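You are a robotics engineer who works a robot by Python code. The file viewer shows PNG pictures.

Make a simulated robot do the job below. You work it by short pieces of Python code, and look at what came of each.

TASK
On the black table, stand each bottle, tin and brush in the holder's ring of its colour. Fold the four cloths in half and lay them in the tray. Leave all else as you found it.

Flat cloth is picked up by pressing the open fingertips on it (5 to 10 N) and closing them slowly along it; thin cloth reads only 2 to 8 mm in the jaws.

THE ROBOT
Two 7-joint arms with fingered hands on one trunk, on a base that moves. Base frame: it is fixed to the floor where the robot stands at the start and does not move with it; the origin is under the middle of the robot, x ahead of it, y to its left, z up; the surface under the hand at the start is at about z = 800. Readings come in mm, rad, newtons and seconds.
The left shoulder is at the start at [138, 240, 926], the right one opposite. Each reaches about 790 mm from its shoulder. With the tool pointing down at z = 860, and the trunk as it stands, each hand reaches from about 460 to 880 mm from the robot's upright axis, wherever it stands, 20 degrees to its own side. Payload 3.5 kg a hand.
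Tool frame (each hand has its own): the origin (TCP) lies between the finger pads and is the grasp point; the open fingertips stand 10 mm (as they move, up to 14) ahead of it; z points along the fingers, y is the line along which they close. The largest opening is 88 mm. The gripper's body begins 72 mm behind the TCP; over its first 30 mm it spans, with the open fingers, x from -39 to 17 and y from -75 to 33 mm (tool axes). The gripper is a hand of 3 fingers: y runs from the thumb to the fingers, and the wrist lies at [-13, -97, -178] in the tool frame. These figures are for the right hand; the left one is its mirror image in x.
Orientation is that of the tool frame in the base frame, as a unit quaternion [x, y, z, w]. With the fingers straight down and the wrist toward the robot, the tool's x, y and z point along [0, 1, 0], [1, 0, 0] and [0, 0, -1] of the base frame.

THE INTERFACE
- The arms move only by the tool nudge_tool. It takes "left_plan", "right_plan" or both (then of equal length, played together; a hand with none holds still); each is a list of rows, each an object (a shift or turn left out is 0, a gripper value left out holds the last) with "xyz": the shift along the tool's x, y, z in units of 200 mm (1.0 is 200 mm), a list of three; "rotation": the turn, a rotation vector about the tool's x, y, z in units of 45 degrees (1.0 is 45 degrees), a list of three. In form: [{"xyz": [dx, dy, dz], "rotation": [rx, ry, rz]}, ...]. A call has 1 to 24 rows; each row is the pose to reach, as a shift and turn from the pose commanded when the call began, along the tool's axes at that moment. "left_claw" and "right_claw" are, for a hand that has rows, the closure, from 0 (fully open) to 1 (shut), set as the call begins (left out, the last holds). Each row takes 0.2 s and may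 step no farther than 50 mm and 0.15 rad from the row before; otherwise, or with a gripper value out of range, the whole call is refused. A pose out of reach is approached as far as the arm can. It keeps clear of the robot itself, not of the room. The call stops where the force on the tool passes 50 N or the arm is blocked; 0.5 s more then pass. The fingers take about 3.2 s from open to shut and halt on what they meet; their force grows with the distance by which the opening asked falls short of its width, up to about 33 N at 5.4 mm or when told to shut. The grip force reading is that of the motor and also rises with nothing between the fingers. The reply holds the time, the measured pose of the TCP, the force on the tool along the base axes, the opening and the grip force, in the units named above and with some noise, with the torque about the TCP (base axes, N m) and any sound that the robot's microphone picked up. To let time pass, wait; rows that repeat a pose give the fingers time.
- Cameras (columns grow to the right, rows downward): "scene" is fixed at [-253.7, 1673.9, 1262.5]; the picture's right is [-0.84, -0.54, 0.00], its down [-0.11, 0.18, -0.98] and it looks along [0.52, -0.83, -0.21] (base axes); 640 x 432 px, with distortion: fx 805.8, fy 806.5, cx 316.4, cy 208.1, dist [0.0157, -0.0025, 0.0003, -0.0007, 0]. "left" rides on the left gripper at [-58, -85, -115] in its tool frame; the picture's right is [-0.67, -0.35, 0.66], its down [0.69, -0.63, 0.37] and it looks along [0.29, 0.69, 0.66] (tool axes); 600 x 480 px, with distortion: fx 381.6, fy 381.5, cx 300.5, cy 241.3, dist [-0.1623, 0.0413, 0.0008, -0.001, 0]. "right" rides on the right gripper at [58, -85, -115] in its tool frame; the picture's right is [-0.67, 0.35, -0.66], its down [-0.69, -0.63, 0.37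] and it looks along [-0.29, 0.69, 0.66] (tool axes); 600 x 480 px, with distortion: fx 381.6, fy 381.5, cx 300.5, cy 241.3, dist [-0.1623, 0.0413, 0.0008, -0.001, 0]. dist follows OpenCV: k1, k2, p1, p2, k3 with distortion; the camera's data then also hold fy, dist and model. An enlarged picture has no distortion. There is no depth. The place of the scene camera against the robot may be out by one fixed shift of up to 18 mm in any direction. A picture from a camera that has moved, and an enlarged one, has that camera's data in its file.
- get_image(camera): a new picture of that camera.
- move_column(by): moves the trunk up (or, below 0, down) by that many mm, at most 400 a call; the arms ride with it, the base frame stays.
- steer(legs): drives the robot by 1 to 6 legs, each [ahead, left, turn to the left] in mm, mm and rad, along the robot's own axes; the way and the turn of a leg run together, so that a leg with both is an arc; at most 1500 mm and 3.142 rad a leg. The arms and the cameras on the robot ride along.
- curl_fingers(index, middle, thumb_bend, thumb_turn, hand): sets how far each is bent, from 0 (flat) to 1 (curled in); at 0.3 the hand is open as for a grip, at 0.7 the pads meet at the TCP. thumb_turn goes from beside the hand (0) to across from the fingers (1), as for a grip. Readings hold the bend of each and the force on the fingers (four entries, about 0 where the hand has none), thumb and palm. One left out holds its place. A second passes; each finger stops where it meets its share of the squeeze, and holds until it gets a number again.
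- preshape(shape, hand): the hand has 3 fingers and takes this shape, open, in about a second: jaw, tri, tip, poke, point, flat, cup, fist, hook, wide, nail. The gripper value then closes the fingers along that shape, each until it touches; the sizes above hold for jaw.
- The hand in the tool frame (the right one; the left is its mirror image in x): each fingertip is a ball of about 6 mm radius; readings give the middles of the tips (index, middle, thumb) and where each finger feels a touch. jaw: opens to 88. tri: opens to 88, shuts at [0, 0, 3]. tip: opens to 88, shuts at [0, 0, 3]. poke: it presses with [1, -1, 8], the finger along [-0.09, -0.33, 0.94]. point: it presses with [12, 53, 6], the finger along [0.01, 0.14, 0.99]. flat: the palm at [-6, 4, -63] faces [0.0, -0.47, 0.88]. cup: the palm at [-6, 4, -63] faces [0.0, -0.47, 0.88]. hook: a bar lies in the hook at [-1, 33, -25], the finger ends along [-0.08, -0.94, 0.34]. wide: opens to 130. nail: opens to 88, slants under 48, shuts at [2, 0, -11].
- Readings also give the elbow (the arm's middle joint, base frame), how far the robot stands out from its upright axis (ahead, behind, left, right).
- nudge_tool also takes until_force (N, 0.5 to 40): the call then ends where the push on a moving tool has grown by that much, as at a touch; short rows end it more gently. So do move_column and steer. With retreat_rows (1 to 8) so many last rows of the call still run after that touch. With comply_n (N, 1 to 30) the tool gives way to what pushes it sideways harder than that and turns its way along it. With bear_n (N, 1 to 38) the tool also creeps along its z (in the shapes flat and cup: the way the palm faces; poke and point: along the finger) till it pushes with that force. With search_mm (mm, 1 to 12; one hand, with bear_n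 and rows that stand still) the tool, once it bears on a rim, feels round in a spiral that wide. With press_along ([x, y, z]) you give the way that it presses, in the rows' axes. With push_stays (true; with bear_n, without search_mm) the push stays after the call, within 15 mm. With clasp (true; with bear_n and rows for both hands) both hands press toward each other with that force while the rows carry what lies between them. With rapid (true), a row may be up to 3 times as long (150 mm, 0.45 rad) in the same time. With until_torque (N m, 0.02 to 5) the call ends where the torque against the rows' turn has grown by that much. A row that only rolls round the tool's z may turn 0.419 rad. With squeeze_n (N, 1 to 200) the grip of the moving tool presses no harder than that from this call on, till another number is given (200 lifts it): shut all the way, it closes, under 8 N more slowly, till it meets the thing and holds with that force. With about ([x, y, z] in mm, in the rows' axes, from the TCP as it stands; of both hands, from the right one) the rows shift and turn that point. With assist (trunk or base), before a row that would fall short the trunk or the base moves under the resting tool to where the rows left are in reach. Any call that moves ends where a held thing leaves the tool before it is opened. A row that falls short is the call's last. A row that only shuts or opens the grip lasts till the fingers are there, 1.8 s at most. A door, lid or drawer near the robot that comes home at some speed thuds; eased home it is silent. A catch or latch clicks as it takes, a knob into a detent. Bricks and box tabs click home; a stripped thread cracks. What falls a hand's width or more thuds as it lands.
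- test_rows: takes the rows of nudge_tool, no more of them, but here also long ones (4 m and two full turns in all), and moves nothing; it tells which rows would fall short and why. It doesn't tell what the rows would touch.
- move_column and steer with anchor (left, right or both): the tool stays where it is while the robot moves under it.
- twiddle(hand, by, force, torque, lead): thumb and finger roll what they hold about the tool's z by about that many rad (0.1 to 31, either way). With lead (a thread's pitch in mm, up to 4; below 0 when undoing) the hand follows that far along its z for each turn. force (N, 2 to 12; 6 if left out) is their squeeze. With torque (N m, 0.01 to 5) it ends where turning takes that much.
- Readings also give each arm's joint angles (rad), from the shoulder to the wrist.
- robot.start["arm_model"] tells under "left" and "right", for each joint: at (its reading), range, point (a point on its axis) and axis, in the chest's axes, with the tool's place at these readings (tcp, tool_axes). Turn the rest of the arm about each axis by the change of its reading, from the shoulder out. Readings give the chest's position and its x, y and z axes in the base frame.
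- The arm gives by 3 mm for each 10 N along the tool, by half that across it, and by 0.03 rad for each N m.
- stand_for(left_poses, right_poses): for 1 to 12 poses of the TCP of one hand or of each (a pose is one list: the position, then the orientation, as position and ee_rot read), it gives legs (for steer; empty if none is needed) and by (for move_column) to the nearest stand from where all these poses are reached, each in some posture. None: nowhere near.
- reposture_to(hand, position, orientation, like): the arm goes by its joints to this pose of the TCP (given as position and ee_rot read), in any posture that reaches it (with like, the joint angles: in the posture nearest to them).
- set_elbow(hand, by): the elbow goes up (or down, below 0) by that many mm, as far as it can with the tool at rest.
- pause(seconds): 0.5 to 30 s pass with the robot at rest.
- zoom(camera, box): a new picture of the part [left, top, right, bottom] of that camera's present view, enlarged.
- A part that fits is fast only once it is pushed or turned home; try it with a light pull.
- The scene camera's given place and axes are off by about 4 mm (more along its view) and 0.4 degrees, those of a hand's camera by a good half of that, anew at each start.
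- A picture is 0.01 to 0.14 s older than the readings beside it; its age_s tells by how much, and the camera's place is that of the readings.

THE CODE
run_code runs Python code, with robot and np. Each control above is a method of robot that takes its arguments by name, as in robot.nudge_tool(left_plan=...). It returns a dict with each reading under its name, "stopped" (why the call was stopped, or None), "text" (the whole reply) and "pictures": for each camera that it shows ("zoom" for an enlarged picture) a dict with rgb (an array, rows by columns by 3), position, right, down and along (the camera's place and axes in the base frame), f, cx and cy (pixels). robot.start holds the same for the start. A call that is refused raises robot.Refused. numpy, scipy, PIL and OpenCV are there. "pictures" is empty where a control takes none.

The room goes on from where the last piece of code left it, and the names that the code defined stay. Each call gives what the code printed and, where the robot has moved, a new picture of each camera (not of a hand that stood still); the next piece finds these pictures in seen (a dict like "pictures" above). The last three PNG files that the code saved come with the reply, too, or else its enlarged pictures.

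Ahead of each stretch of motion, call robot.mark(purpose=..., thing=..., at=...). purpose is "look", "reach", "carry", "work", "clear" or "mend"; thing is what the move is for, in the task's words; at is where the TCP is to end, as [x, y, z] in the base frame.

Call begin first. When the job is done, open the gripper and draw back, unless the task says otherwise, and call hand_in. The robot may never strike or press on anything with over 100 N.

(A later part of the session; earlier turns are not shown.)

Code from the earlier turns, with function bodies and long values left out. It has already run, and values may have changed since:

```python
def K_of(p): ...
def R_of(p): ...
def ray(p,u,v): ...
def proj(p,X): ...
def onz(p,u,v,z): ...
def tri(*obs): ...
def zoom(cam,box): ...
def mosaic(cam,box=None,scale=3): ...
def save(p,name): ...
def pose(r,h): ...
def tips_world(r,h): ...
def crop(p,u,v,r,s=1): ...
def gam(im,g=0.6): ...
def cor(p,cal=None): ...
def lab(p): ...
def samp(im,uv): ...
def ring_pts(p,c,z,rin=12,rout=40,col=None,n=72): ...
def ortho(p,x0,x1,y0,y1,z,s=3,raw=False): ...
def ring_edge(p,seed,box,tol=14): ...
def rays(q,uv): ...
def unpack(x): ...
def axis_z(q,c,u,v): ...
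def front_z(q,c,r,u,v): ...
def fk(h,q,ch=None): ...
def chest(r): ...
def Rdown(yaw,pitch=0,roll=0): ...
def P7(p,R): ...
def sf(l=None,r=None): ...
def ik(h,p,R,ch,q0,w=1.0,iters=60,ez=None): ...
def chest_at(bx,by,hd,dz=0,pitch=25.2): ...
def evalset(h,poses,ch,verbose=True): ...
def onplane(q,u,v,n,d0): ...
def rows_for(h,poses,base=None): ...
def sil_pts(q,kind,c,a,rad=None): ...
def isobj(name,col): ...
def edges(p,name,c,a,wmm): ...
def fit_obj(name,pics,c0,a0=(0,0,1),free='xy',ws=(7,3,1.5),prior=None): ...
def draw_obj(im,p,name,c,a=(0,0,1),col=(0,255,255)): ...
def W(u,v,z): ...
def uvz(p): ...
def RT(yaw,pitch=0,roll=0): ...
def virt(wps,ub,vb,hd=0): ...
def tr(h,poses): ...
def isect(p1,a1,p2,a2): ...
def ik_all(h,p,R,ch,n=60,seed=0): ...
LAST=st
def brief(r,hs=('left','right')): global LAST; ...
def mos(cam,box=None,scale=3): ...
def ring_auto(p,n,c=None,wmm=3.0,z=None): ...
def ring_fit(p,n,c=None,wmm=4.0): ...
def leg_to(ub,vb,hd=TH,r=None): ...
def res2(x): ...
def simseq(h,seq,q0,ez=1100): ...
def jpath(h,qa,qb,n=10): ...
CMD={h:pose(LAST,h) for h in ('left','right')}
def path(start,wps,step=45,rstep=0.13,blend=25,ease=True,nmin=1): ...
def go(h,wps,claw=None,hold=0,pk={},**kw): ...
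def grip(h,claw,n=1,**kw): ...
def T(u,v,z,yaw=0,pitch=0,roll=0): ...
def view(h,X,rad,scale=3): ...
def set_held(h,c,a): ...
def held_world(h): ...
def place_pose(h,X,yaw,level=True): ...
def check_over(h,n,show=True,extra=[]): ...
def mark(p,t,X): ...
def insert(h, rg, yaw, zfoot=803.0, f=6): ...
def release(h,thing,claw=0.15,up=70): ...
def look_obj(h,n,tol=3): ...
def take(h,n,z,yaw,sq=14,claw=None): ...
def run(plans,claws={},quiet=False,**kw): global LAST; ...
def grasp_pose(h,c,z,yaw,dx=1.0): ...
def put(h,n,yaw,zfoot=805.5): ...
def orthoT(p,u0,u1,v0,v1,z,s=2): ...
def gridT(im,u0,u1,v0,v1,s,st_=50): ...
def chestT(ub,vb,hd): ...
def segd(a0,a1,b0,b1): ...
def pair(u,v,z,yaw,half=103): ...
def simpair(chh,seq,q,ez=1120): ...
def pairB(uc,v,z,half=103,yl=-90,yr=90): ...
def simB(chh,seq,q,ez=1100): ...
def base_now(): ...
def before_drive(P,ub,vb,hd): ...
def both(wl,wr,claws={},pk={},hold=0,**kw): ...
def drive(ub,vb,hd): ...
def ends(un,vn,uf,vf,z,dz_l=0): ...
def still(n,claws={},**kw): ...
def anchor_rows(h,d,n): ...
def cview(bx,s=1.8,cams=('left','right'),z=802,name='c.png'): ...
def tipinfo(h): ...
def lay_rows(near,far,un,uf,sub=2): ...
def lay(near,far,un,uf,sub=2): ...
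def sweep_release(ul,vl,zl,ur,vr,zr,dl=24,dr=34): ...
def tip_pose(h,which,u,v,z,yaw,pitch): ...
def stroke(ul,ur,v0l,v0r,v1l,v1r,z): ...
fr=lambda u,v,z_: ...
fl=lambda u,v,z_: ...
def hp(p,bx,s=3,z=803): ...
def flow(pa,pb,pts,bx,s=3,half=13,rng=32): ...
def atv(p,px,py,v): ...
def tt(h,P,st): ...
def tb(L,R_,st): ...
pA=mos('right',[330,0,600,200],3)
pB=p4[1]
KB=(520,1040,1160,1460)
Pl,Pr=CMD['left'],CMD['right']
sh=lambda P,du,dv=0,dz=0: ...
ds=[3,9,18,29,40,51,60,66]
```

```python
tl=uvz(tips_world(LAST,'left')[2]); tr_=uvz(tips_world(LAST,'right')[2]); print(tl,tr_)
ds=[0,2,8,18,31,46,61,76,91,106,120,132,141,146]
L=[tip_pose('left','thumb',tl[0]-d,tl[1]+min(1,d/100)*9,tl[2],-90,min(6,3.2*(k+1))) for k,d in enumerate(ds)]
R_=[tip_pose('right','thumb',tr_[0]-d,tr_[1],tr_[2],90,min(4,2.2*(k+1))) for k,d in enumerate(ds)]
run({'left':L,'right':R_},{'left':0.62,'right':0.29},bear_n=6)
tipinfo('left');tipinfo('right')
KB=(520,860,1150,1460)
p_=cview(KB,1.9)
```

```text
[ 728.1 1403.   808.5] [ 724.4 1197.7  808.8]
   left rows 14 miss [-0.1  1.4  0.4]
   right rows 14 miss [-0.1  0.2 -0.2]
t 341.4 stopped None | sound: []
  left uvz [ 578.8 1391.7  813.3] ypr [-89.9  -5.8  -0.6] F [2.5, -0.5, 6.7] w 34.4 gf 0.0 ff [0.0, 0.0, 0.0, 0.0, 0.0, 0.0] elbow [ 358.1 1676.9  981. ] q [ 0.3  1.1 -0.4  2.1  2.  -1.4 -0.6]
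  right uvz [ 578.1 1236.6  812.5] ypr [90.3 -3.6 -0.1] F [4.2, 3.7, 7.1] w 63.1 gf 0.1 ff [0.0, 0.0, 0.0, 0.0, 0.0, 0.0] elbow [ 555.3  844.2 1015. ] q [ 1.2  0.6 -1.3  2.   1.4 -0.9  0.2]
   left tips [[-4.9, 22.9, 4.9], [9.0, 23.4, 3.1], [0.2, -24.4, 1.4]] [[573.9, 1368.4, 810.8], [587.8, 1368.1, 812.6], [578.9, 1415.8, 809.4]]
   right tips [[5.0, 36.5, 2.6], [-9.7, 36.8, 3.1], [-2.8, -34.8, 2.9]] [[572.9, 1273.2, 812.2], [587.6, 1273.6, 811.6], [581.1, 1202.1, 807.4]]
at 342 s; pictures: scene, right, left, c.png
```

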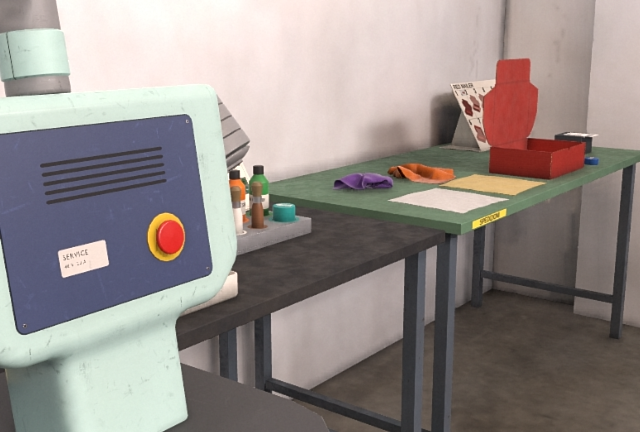

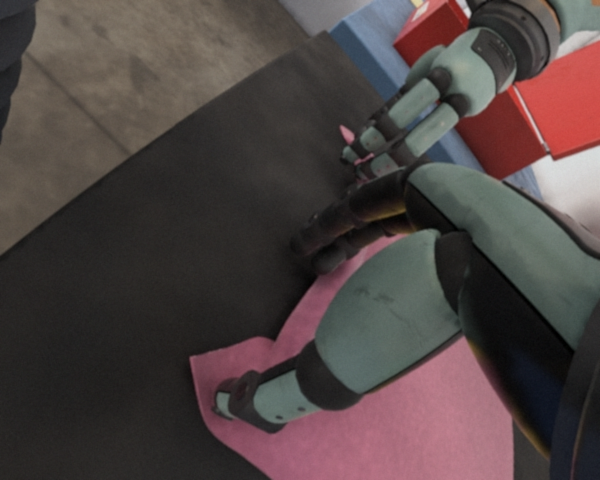

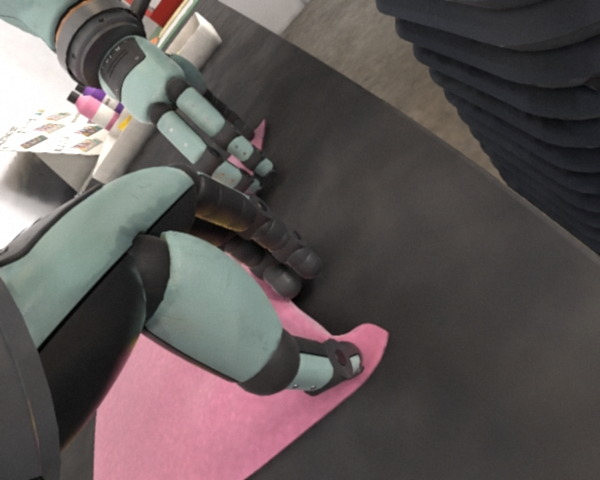

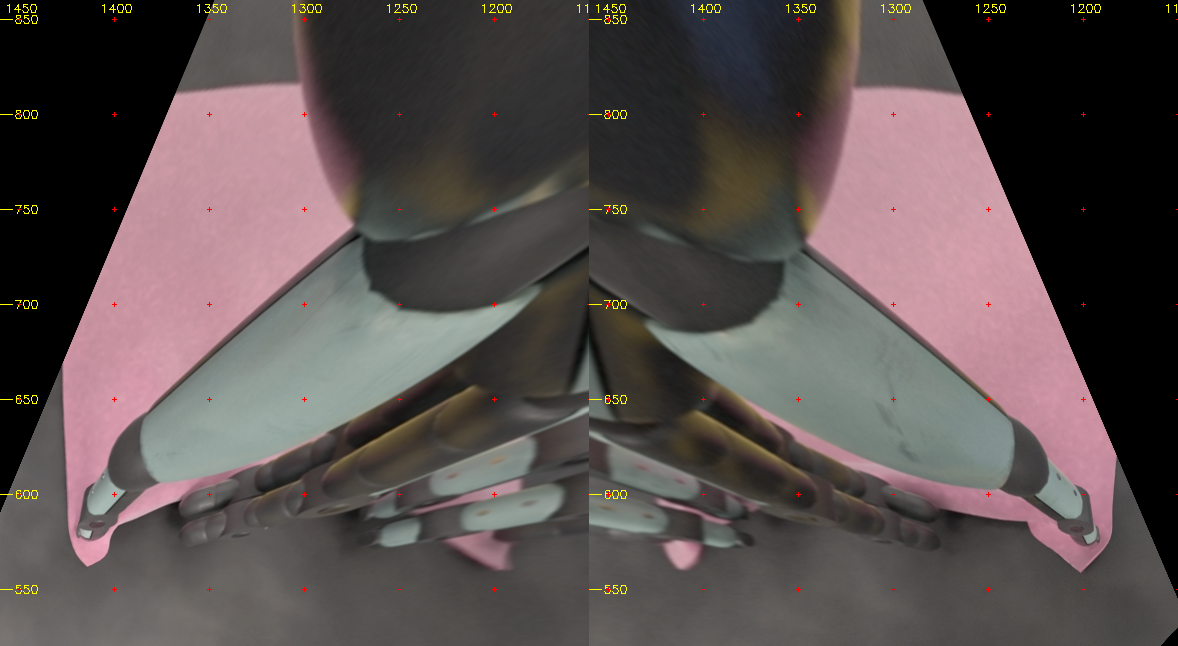

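```python
mark('reach','pink cloth',W(785,1307,812))
both([T(580,1391,842,-90,5),T(700,1380,865,-90,2),T(785,1310,862,-90,0.3)],[T(578,1236,842,90,3),T(585,1240,862,90,2),T(595,1305,862,90,0.6)],claws={'left':0.54,'right':0.54},pk=dict(blend=[14,40]),hold=1)
p0=cview(KB,1.9)
save(np.hstack([gam(p['rgb'],0.8) for p in p0]),'d.png')
```

```text
left rows 8 miss [-0.8 -0.1 -2.4]
   right rows 8 miss [ 0.2 -0.9 -2.1]
t 344.3 stopped None | sound: []
  left uvz [ 784.2 1309.9  859.6] ypr [-90.2  -0.7   0.1] F [-0.4, -1.4, 1.3] w 40.3 gf 0.1 ff [0.0, 0.0, 0.1, 0.0, 0.0, 0.1] elbow [ 543.5 1548.4 1014. ] q [ 1.1  0.7 -0.7  1.3  2.1 -1.6 -0.5]
  right uvz [ 595.2 1304.1  859.9] ypr [89.8 -0.9  0.1] F [-0.9, 1.1, -0.5] w 40.9 gf 0.0 ff [0.0, 0.1, 0.0, 0.1, 0.0, 0.0] elbow [ 588.3  916.8 1052. ] q [ 1.4  0.4 -1.3  1.8  1.5 -1.   0.3]
at 344 s; pictures: scene, right, left, c.png
```

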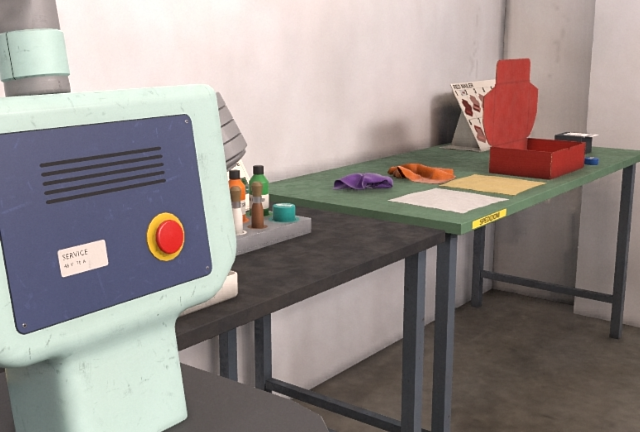

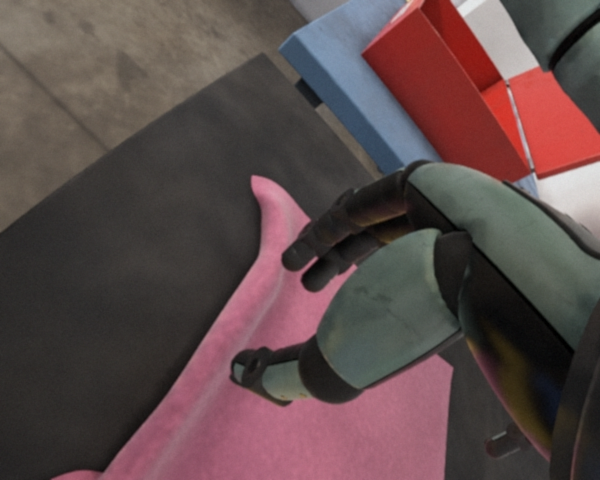

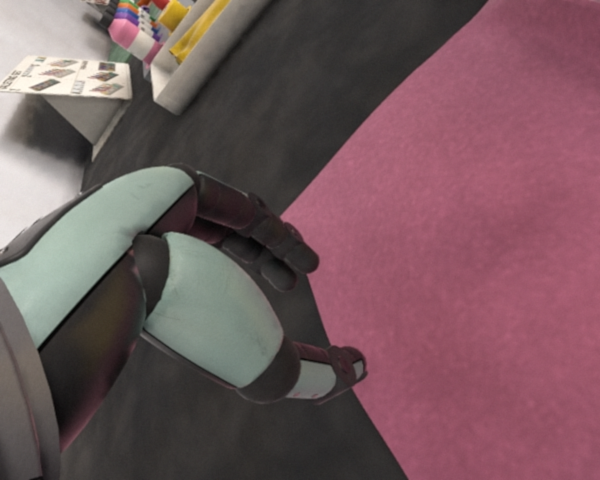

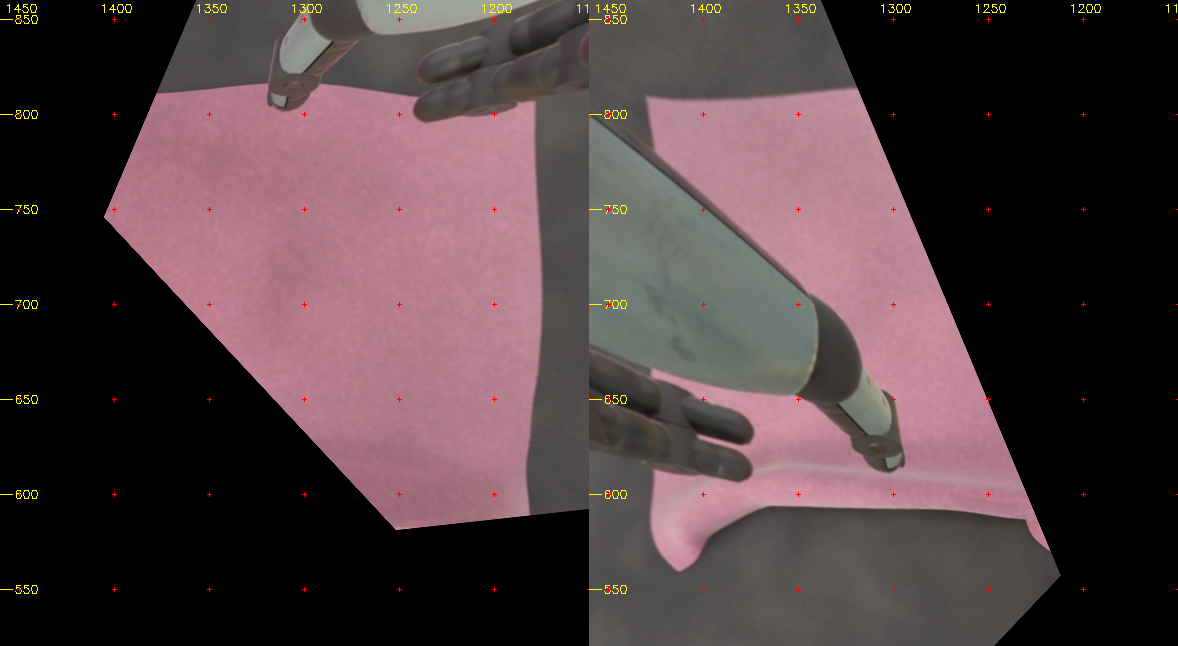

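```python
for u in (810,820,830,840):
    print(u,tr('left',[T(u,1304,811,-90,5),T(u,1303,811,-90,0.3),T(u,1283,811,-90,0.3),T(u-5,1290,900,-90,0)])[:200])
a=mos('right',[40,150,330,480],3); save(gam(a['rgb'],0.8),'d.png')
```

```text
810 every row is in reach
820 every row is in reach
830 every row is in reach
840 every row is in reach
at 344 s; pictures: scene, d.png
```

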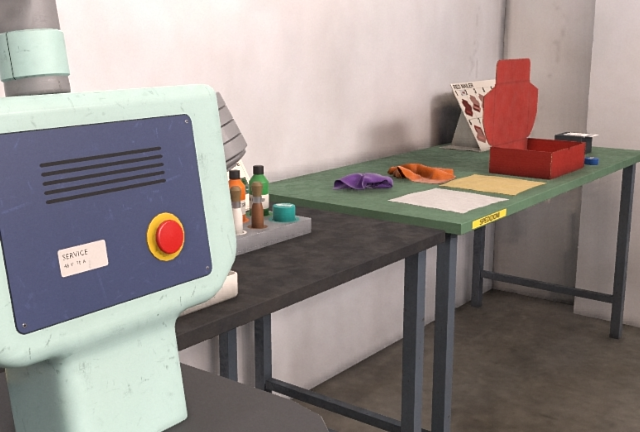

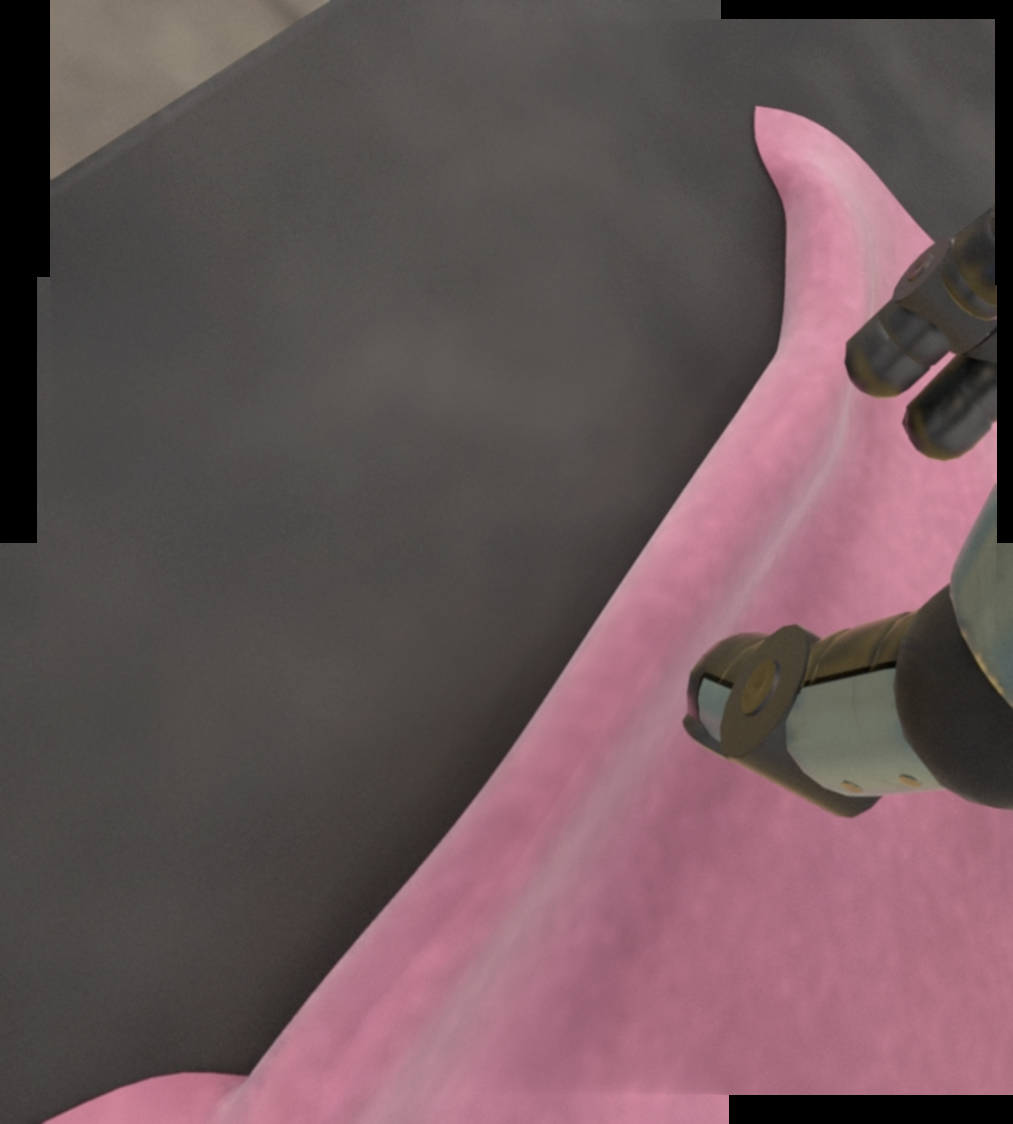

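```python
mark('mend','pink cloth',W(827,1303,813))
go('left',[tip_pose('left','thumb',785,1328,811.5,-90,4.5)],claw=0.53,pk=dict(step=20),quiet=True)
run({'left':[CMD['left']]*3},{'left':0.53},bear_n=6,quiet=True)
Pl=CMD['left']
run({'left':[sh(Pl,d) for d in (2,6,12,19,26,33,39,42,42)]},{'left':0.53},bear_n=6)
tipinfo('left')
KB=(560,900,1150,1460)
p1=cview(KB,1.9)
```

```text
left rows 9 miss [ 0.1 -0.6  0.4]
t 348.5 stopped None | sound: []
  left uvz [ 825.7 1299.7  813.9] ypr [-89.7  -4.3  -0.6] F [-3.5, -1.1, 7.4] w 41.2 gf 0.2 ff [0.0, 0.0, 0.1, 0.0, 0.1, 0.0] elbow [ 561.9 1494.  1007. ] q [ 1.1  0.5 -0.6  0.9  2.  -1.6 -0.8]
   left tips [[-5.3, 26.2, 3.9], [8.8, 27.7, 3.1], [0.6, -26.8, 3.0]] [[820.6, 1273.2, 812.0], [834.7, 1271.9, 812.9], [826.2, 1326.2, 808.9]]
at 349 s; pictures: scene, left, c.png
```

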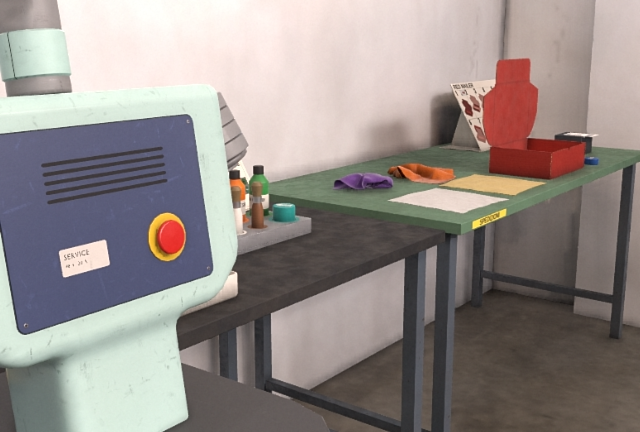

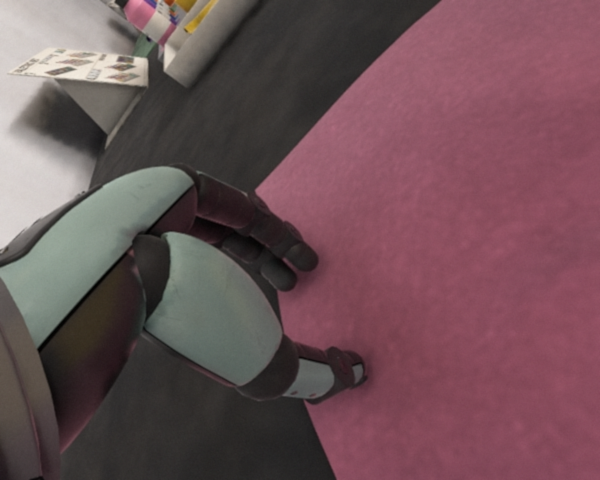

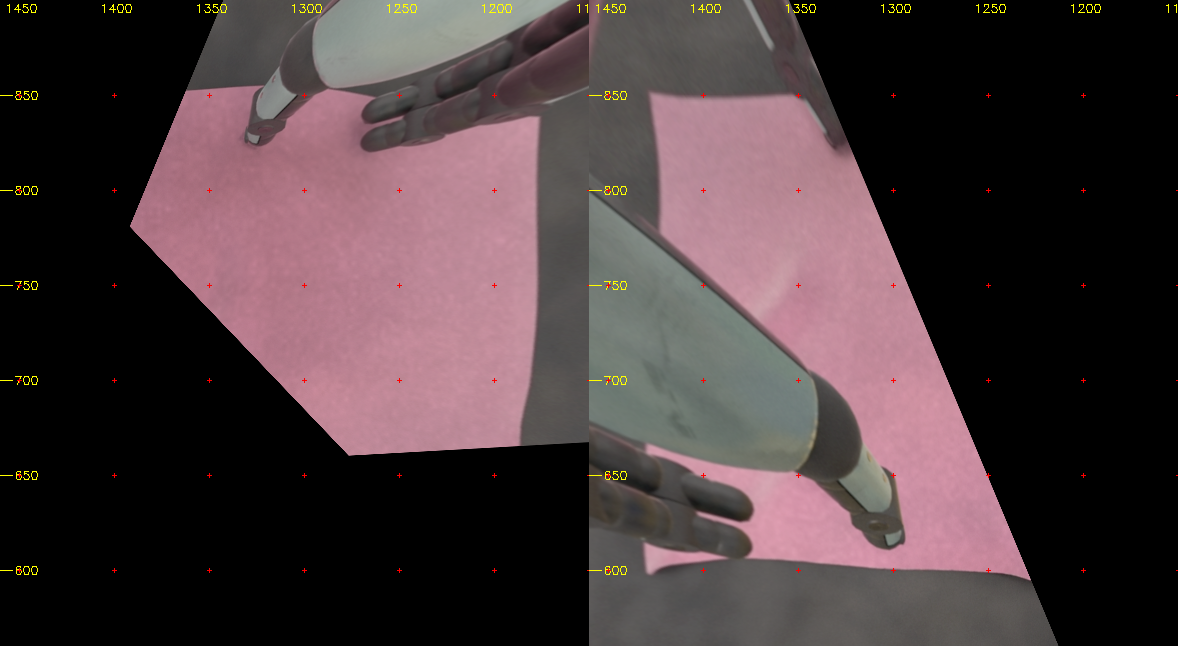

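```python
a=mos('right',[40,120,330,480],3); save(gam(a['rgb'],0.8),'a.png')
mark('work','pink cloth',W(824,1283,811))
tl=uvz(tips_world(LAST,'left')[2])
Lp=tip_pose('left','thumb',tl[0],tl[1],tl[2],-90,0.3); print(uvz(Lp[0]))
both([Lp],[T(627,1310,835,90,0.7),T(627,1310,813.5,90,0.7)],claws={'left':0.53,'right':0.52},pk=dict(step=22,blend=[15]),quiet=True)
still(3,{'left':0.52,'right':0.51},bear_n=6.5)
tipinfo('left');tipinfo('right')
p2=cview(KB,1.9,name='b.png')
```

```text
[ 825.6 1299.4  812. ]
   left rows 3 miss [-0.1 -0.6 -0.6]
   right rows 3 miss [-0.7 -1.  -2.9]
t 351.0 stopped None | sound: []
  left uvz [ 825.5 1298.8  811.4] ypr [-90.5  -0.7   0.1] F [-1.0, -1.7, 7.9] w 42.2 gf 0.0 ff [0.0, 0.0, 0.1, 0.0, 0.0, 0.0] elbow [ 564.3 1490.2 1011. ] q [ 1.1  0.5 -0.7  0.9  2.  -1.6 -0.8]
  right uvz [ 626.3 1309.   810.6] ypr [89.9 -0.8 -0. ] F [1.2, 0.8, 6.5] w 42.8 gf 0.0 ff [0.0, 0.0, 0.1, 0.0, 0.1, 0.2] elbow [ 579.   929.9 1024. ] q [ 1.3  0.4 -1.3  1.6  1.5 -1.   0.1]
   left tips [[-5.2, 27.0, 3.4], [8.8, 27.7, 3.1], [0.9, -28.1, 1.9]] [[820.1, 1271.8, 808.3], [834.1, 1270.9, 808.7], [826.6, 1326.8, 809.2]]
   right tips [[5.0, 26.7, 3.0], [-9.4, 26.8, 3.2], [-0.8, -28.0, 1.5]] [[621.3, 1335.7, 808.0], [635.7, 1335.8, 807.8], [627.0, 1281.0, 808.7]]
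at 351 s; pictures: scene, right, left, a.png, b.png
```

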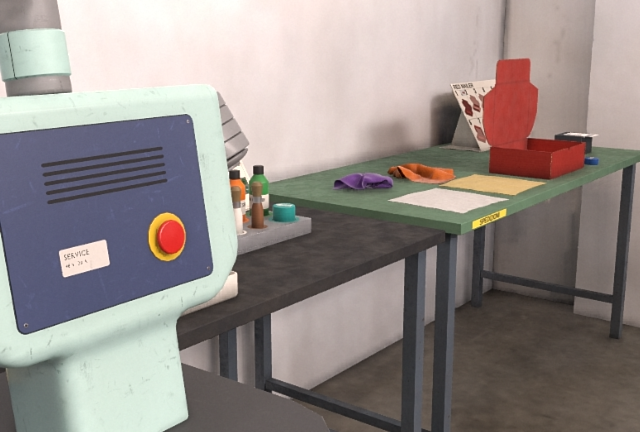

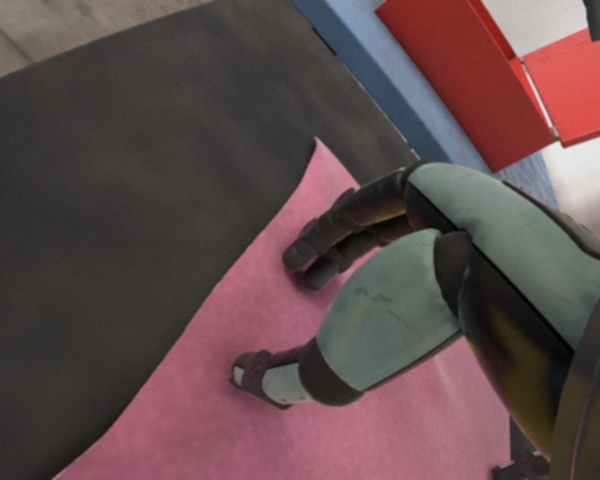

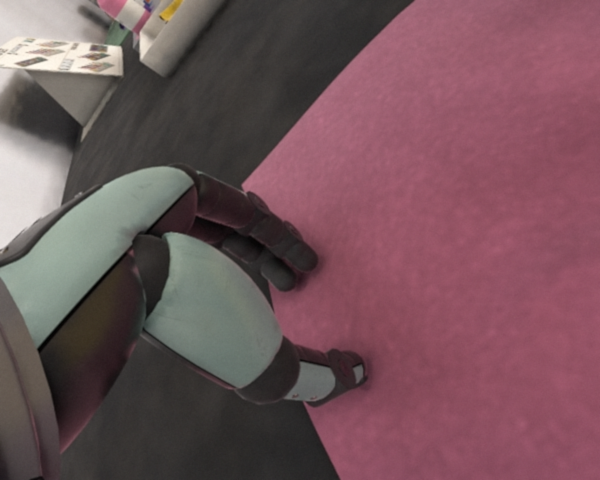

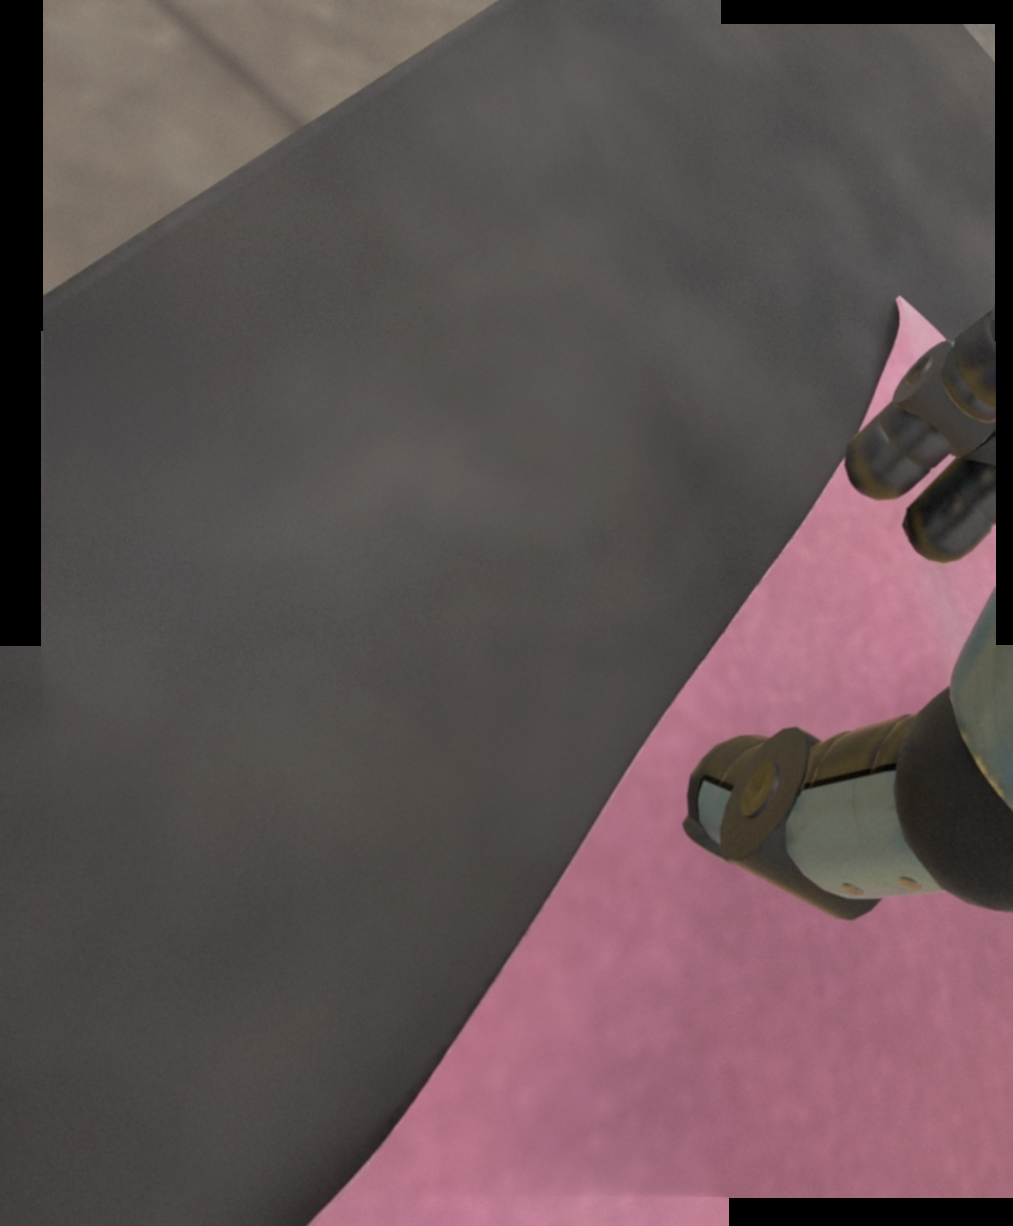

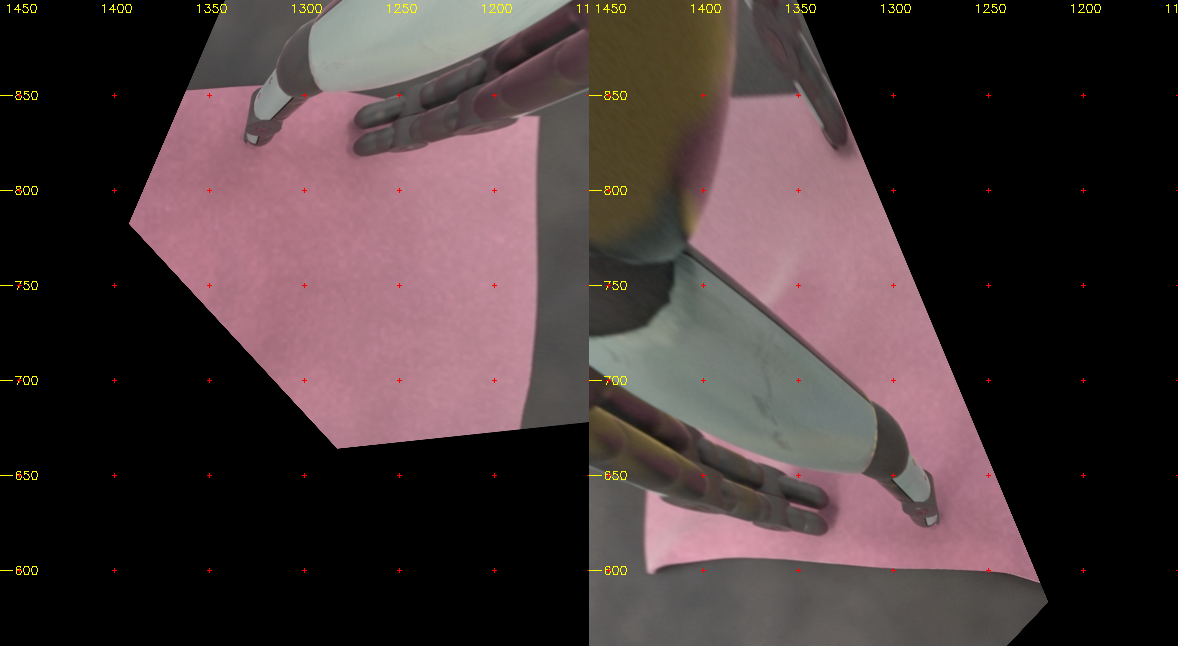

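```python
Pl,Pr=CMD['left'],CMD['right']
ds=(4,8,11,14,16.5,18,19,19)
run({'left':[sh(Pl,-d/19*2,-d) for d in ds],'right':[sh(Pr,d/19*2,d) for d in ds]},{'left':0.85,'right':0.85},bear_n=6.5,squeeze_n=15)
tipinfo('left');tipinfo('right')
p3=cview(KB,1.9)
```

```text
left rows 8 miss [ 1.6  8.7 -1.2]
   right rows 8 miss [-0.7 -7.8 -1.2]
t 352.4 stopped stopped in row 5 (left hand): the held thing left the tool; the commanded pose is now the measured one | sound: []
  left uvz [ 825.1 1288.5  810.2] ypr [-90.4  -0.8  -0. ] F [-0.2, -1.7, 2.1] w 10.8 gf 14.9 ff [0.0, 0.0, 0.1, 0.0, 0.0, 0.1] elbow [ 565.8 1485.3 1009. ] q [ 1.1  0.5 -0.7  0.9  2.  -1.6 -0.8]
  right uvz [ 627.6 1320.1  809.4] ypr [89.9 -0.9  0.1] F [0.3, 1.1, -0.5] w 12.9 gf 14.9 ff [0.0, 0.0, 0.0, 0.1, 0.0, 0.0] elbow [ 578.9  941.  1023. ] q [ 1.3  0.3 -1.3  1.6  1.5 -1.   0.1]
   left tips [[-4.6, 4.2, 0.7], [8.2, 8.6, 1.6], [-0.5, -4.6, -0.4]] [[820.5, 1284.3, 809.6], [833.3, 1279.8, 808.7], [824.6, 1293.1, 810.5]]
   right tips [[5.2, 6.9, 1.0], [-10.0, 7.0, 1.0], [1.6, -3.9, -0.9]] [[622.4, 1327.1, 808.5], [637.6, 1327.1, 808.5], [626.0, 1316.2, 810.2]]
at 353 s; pictures: scene, right, left, c.png
```

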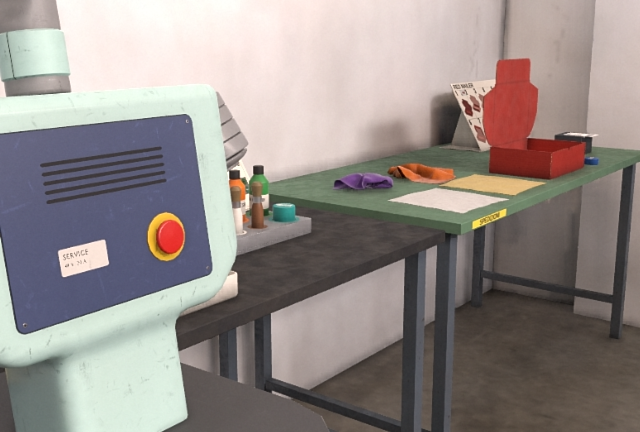

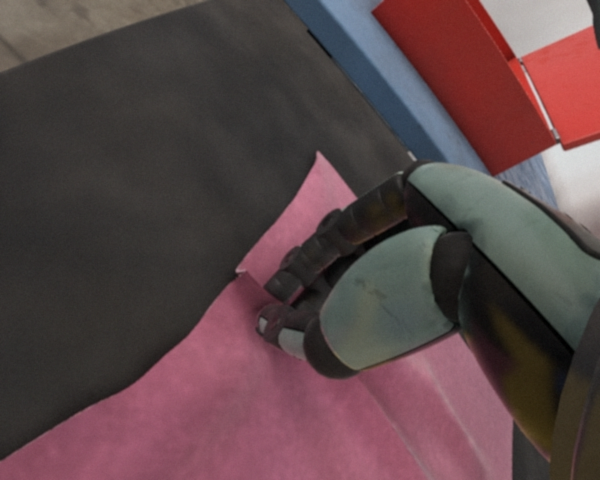

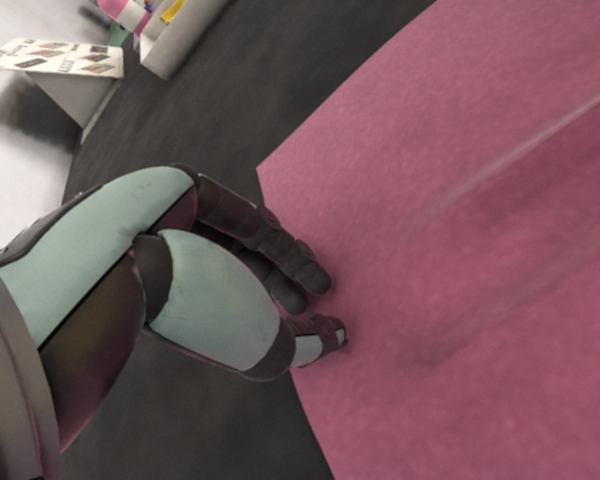

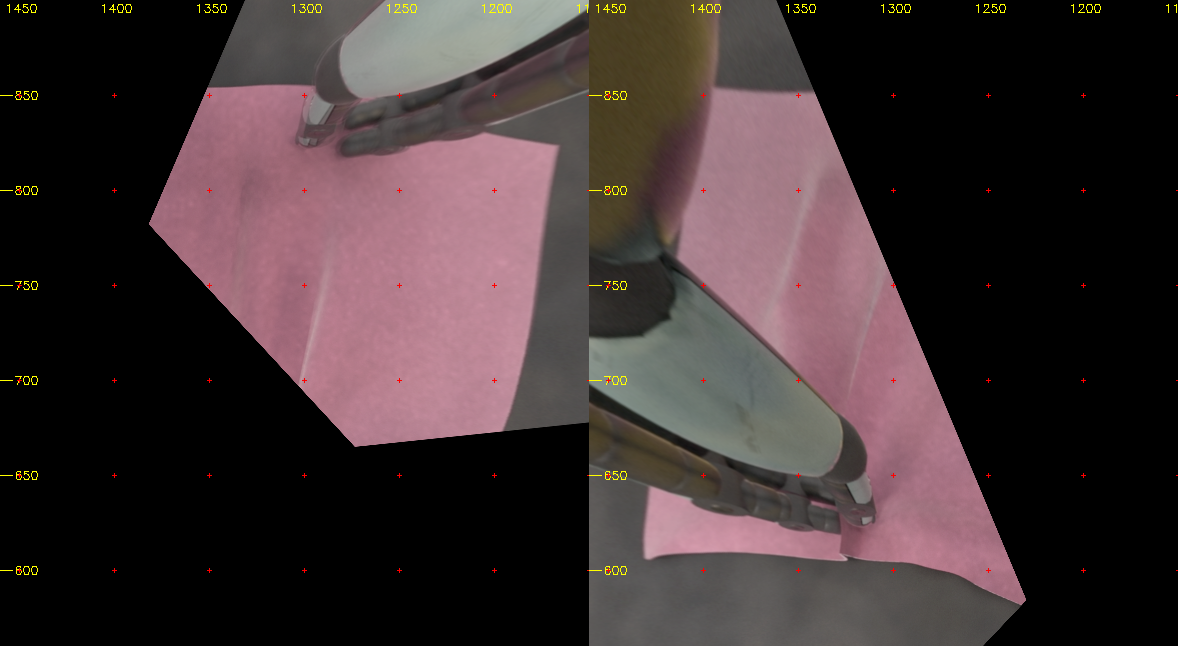

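```python
a=mos('left',[220,190,440,420],4); b=mos('right',[170,190,380,400],5)
save(gam(a['rgb'],0.8),'b.png'); save(gam(b['rgb'],0.8),'c.png')
flow(p2[0],p3[0],[(815,1345),(790,1340),(790,1310),(790,1280),(790,1230),(720,1230)],KB,rng=30)
flow(p2[1],p3[1],[(622,1390),(622,1255),(680,1290),(820,1360)],KB,rng=30)
print(LAST['left_finger bends'] if 'left_finger bends' in LAST else [k for k in LAST if k.startswith('left')])
```

```text
(815, 1345) du 1.0 dv -14.0 q 0.42
(790, 1340) du -6.0 dv -14.3 q 0.29
(790, 1310) du 0.0 dv -7.7 q 0.83
(790, 1280) du -2.7 dv 15.0 q 0.44
(790, 1230) du -8.0 dv -3.7 q 0.60
(720, 1230) du -6.7 dv 6.0 q 0.52
(622, 1390) du 1.0 dv -0.3 q 0.73
(622, 1255) du 12.0 dv 14.7 q 0.66
(680, 1290) du -5.0 dv 21.0 q 0.91
(820, 1360) du -10.7 dv 22.3 q 0.22
['left_position', 'left_ee_rot', 'left_wrist_force', 'left_wrist_torque', 'left_gripper_width', 'left_gripper_force', 'left_shape', 'left_bend', 'left_finger forces', 'left_fingertips', 'left_joint angles', 'left_elbow', "left joints allow a turn about the tool's z of"]
at 353 s; pictures: b.png, c.png
```

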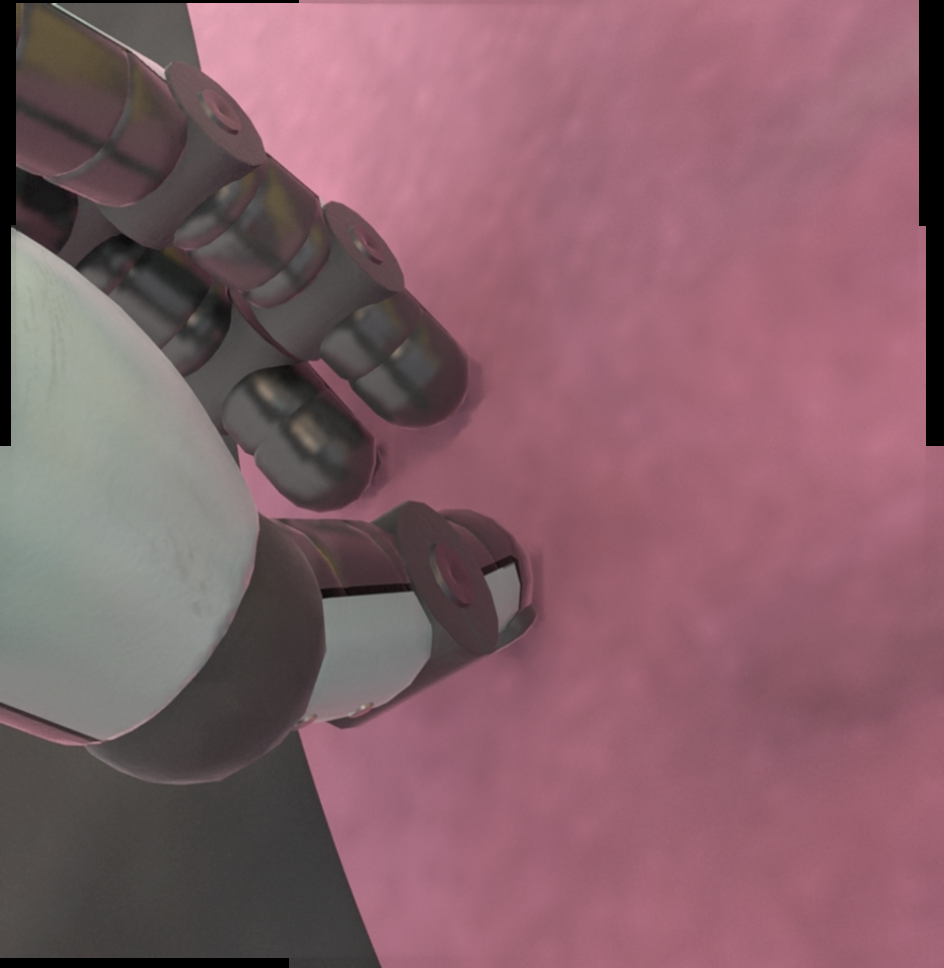

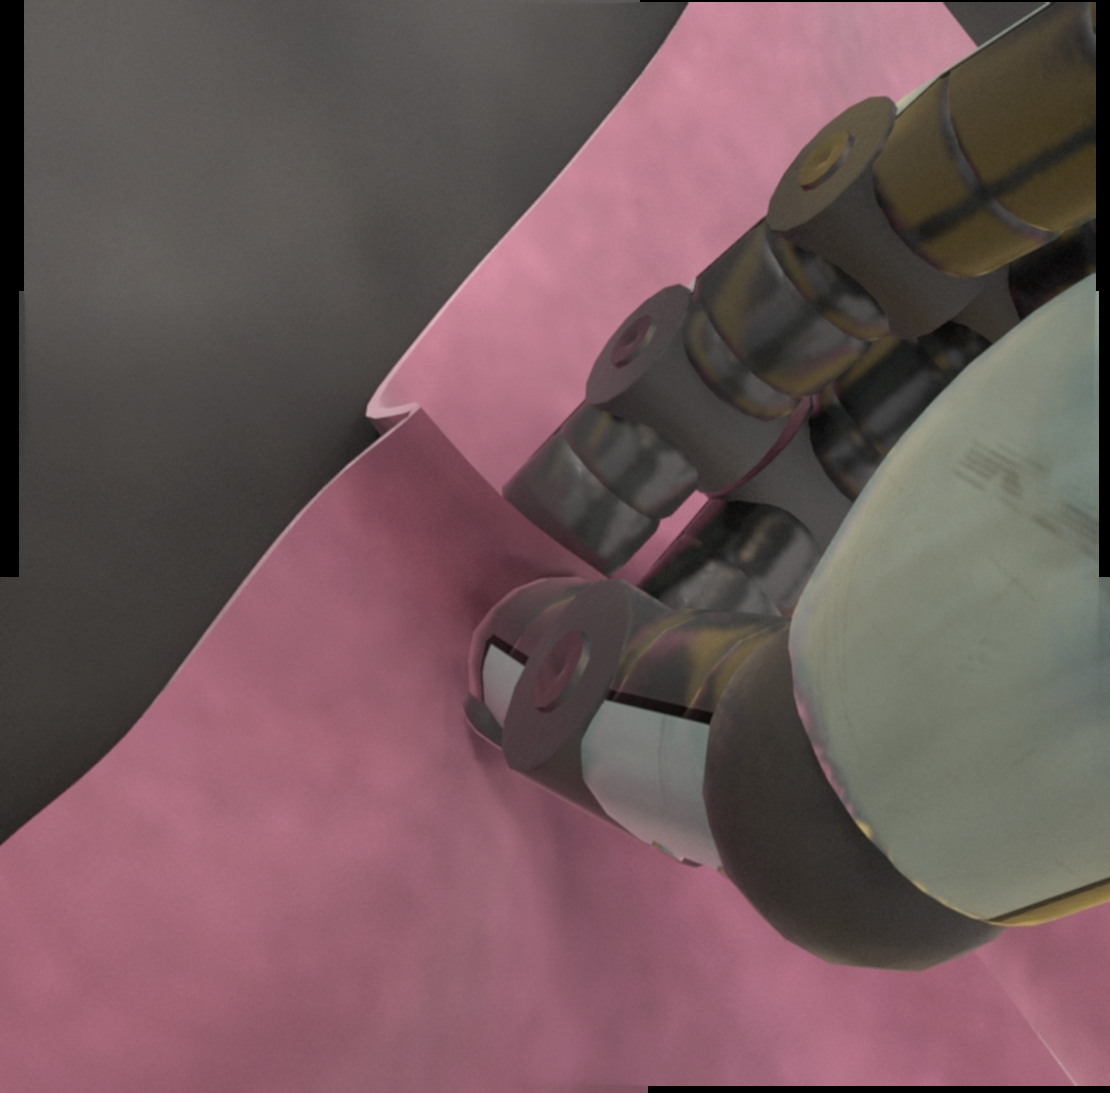

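```python
mark('mend','pink cloth',W(822,1290,828))
Pl,Pr=CMD['left'],CMD['right']
run({'right':[Pr]*2},{'right':1},squeeze_n=13,quiet=True)
run({'left':[sh(Pl,-1*f,1.5*f,dz) for f,dz in [(0,4),(0.3,10),(0.6,15),(1,18),(1,19),(1,19),(1,19)]],'right':[sh(Pr,0,0,dz) for dz in (1,4,9,17,26,33,36)]},{'left':0.53,'right':1},squeeze_n=13)
tipinfo('left');tipinfo('right')
KB=(560,900,1130,1460)
p4=cview(KB,1.9)
```

```text
left rows 7 miss [-0.3 -0.2 -0.3]
   right rows 7 miss [ 0.5  0.7 -0.1]
t 356.0 stopped None | sound: []
  left uvz [ 823.8 1289.7  828.9] ypr [-90.4  -0.8  -0. ] F [0.6, -2.4, 0.7] w 42.6 gf 0.2 ff [0.1, 0.1, 0.0, 0.0, 0.1, 0.0] elbow [ 566.  1493.4 1015. ] q [ 1.1  0.5 -0.7  0.9  2.  -1.6 -0.7]
  right uvz [ 628.1 1320.8  845.3] ypr [89.9 -0.9  0.1] F [0.1, 0.5, -1.6] w 1.5 gf 13.3 ff [0.2, 0.0, 0.0, 0.0, 0.1, 0.0] elbow [ 587.3  937.8 1045. ] q [ 1.4  0.4 -1.3  1.6  1.6 -1.   0.2]
   left tips [[-5.0, 27.0, 3.5], [8.5, 26.7, 3.4], [-0.1, -26.8, 3.2]] [[818.6, 1262.7, 825.8], [832.1, 1262.9, 825.9], [823.8, 1316.5, 825.3]]
   right tips [[5.8, 3.5, 3.5], [-9.8, 1.9, 2.2], [1.6, -5.7, 0.7]] [[622.3, 1324.4, 841.9], [637.9, 1322.7, 843.1], [626.5, 1315.1, 844.5]]
at 356 s; pictures: scene, right, left, c.png
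```

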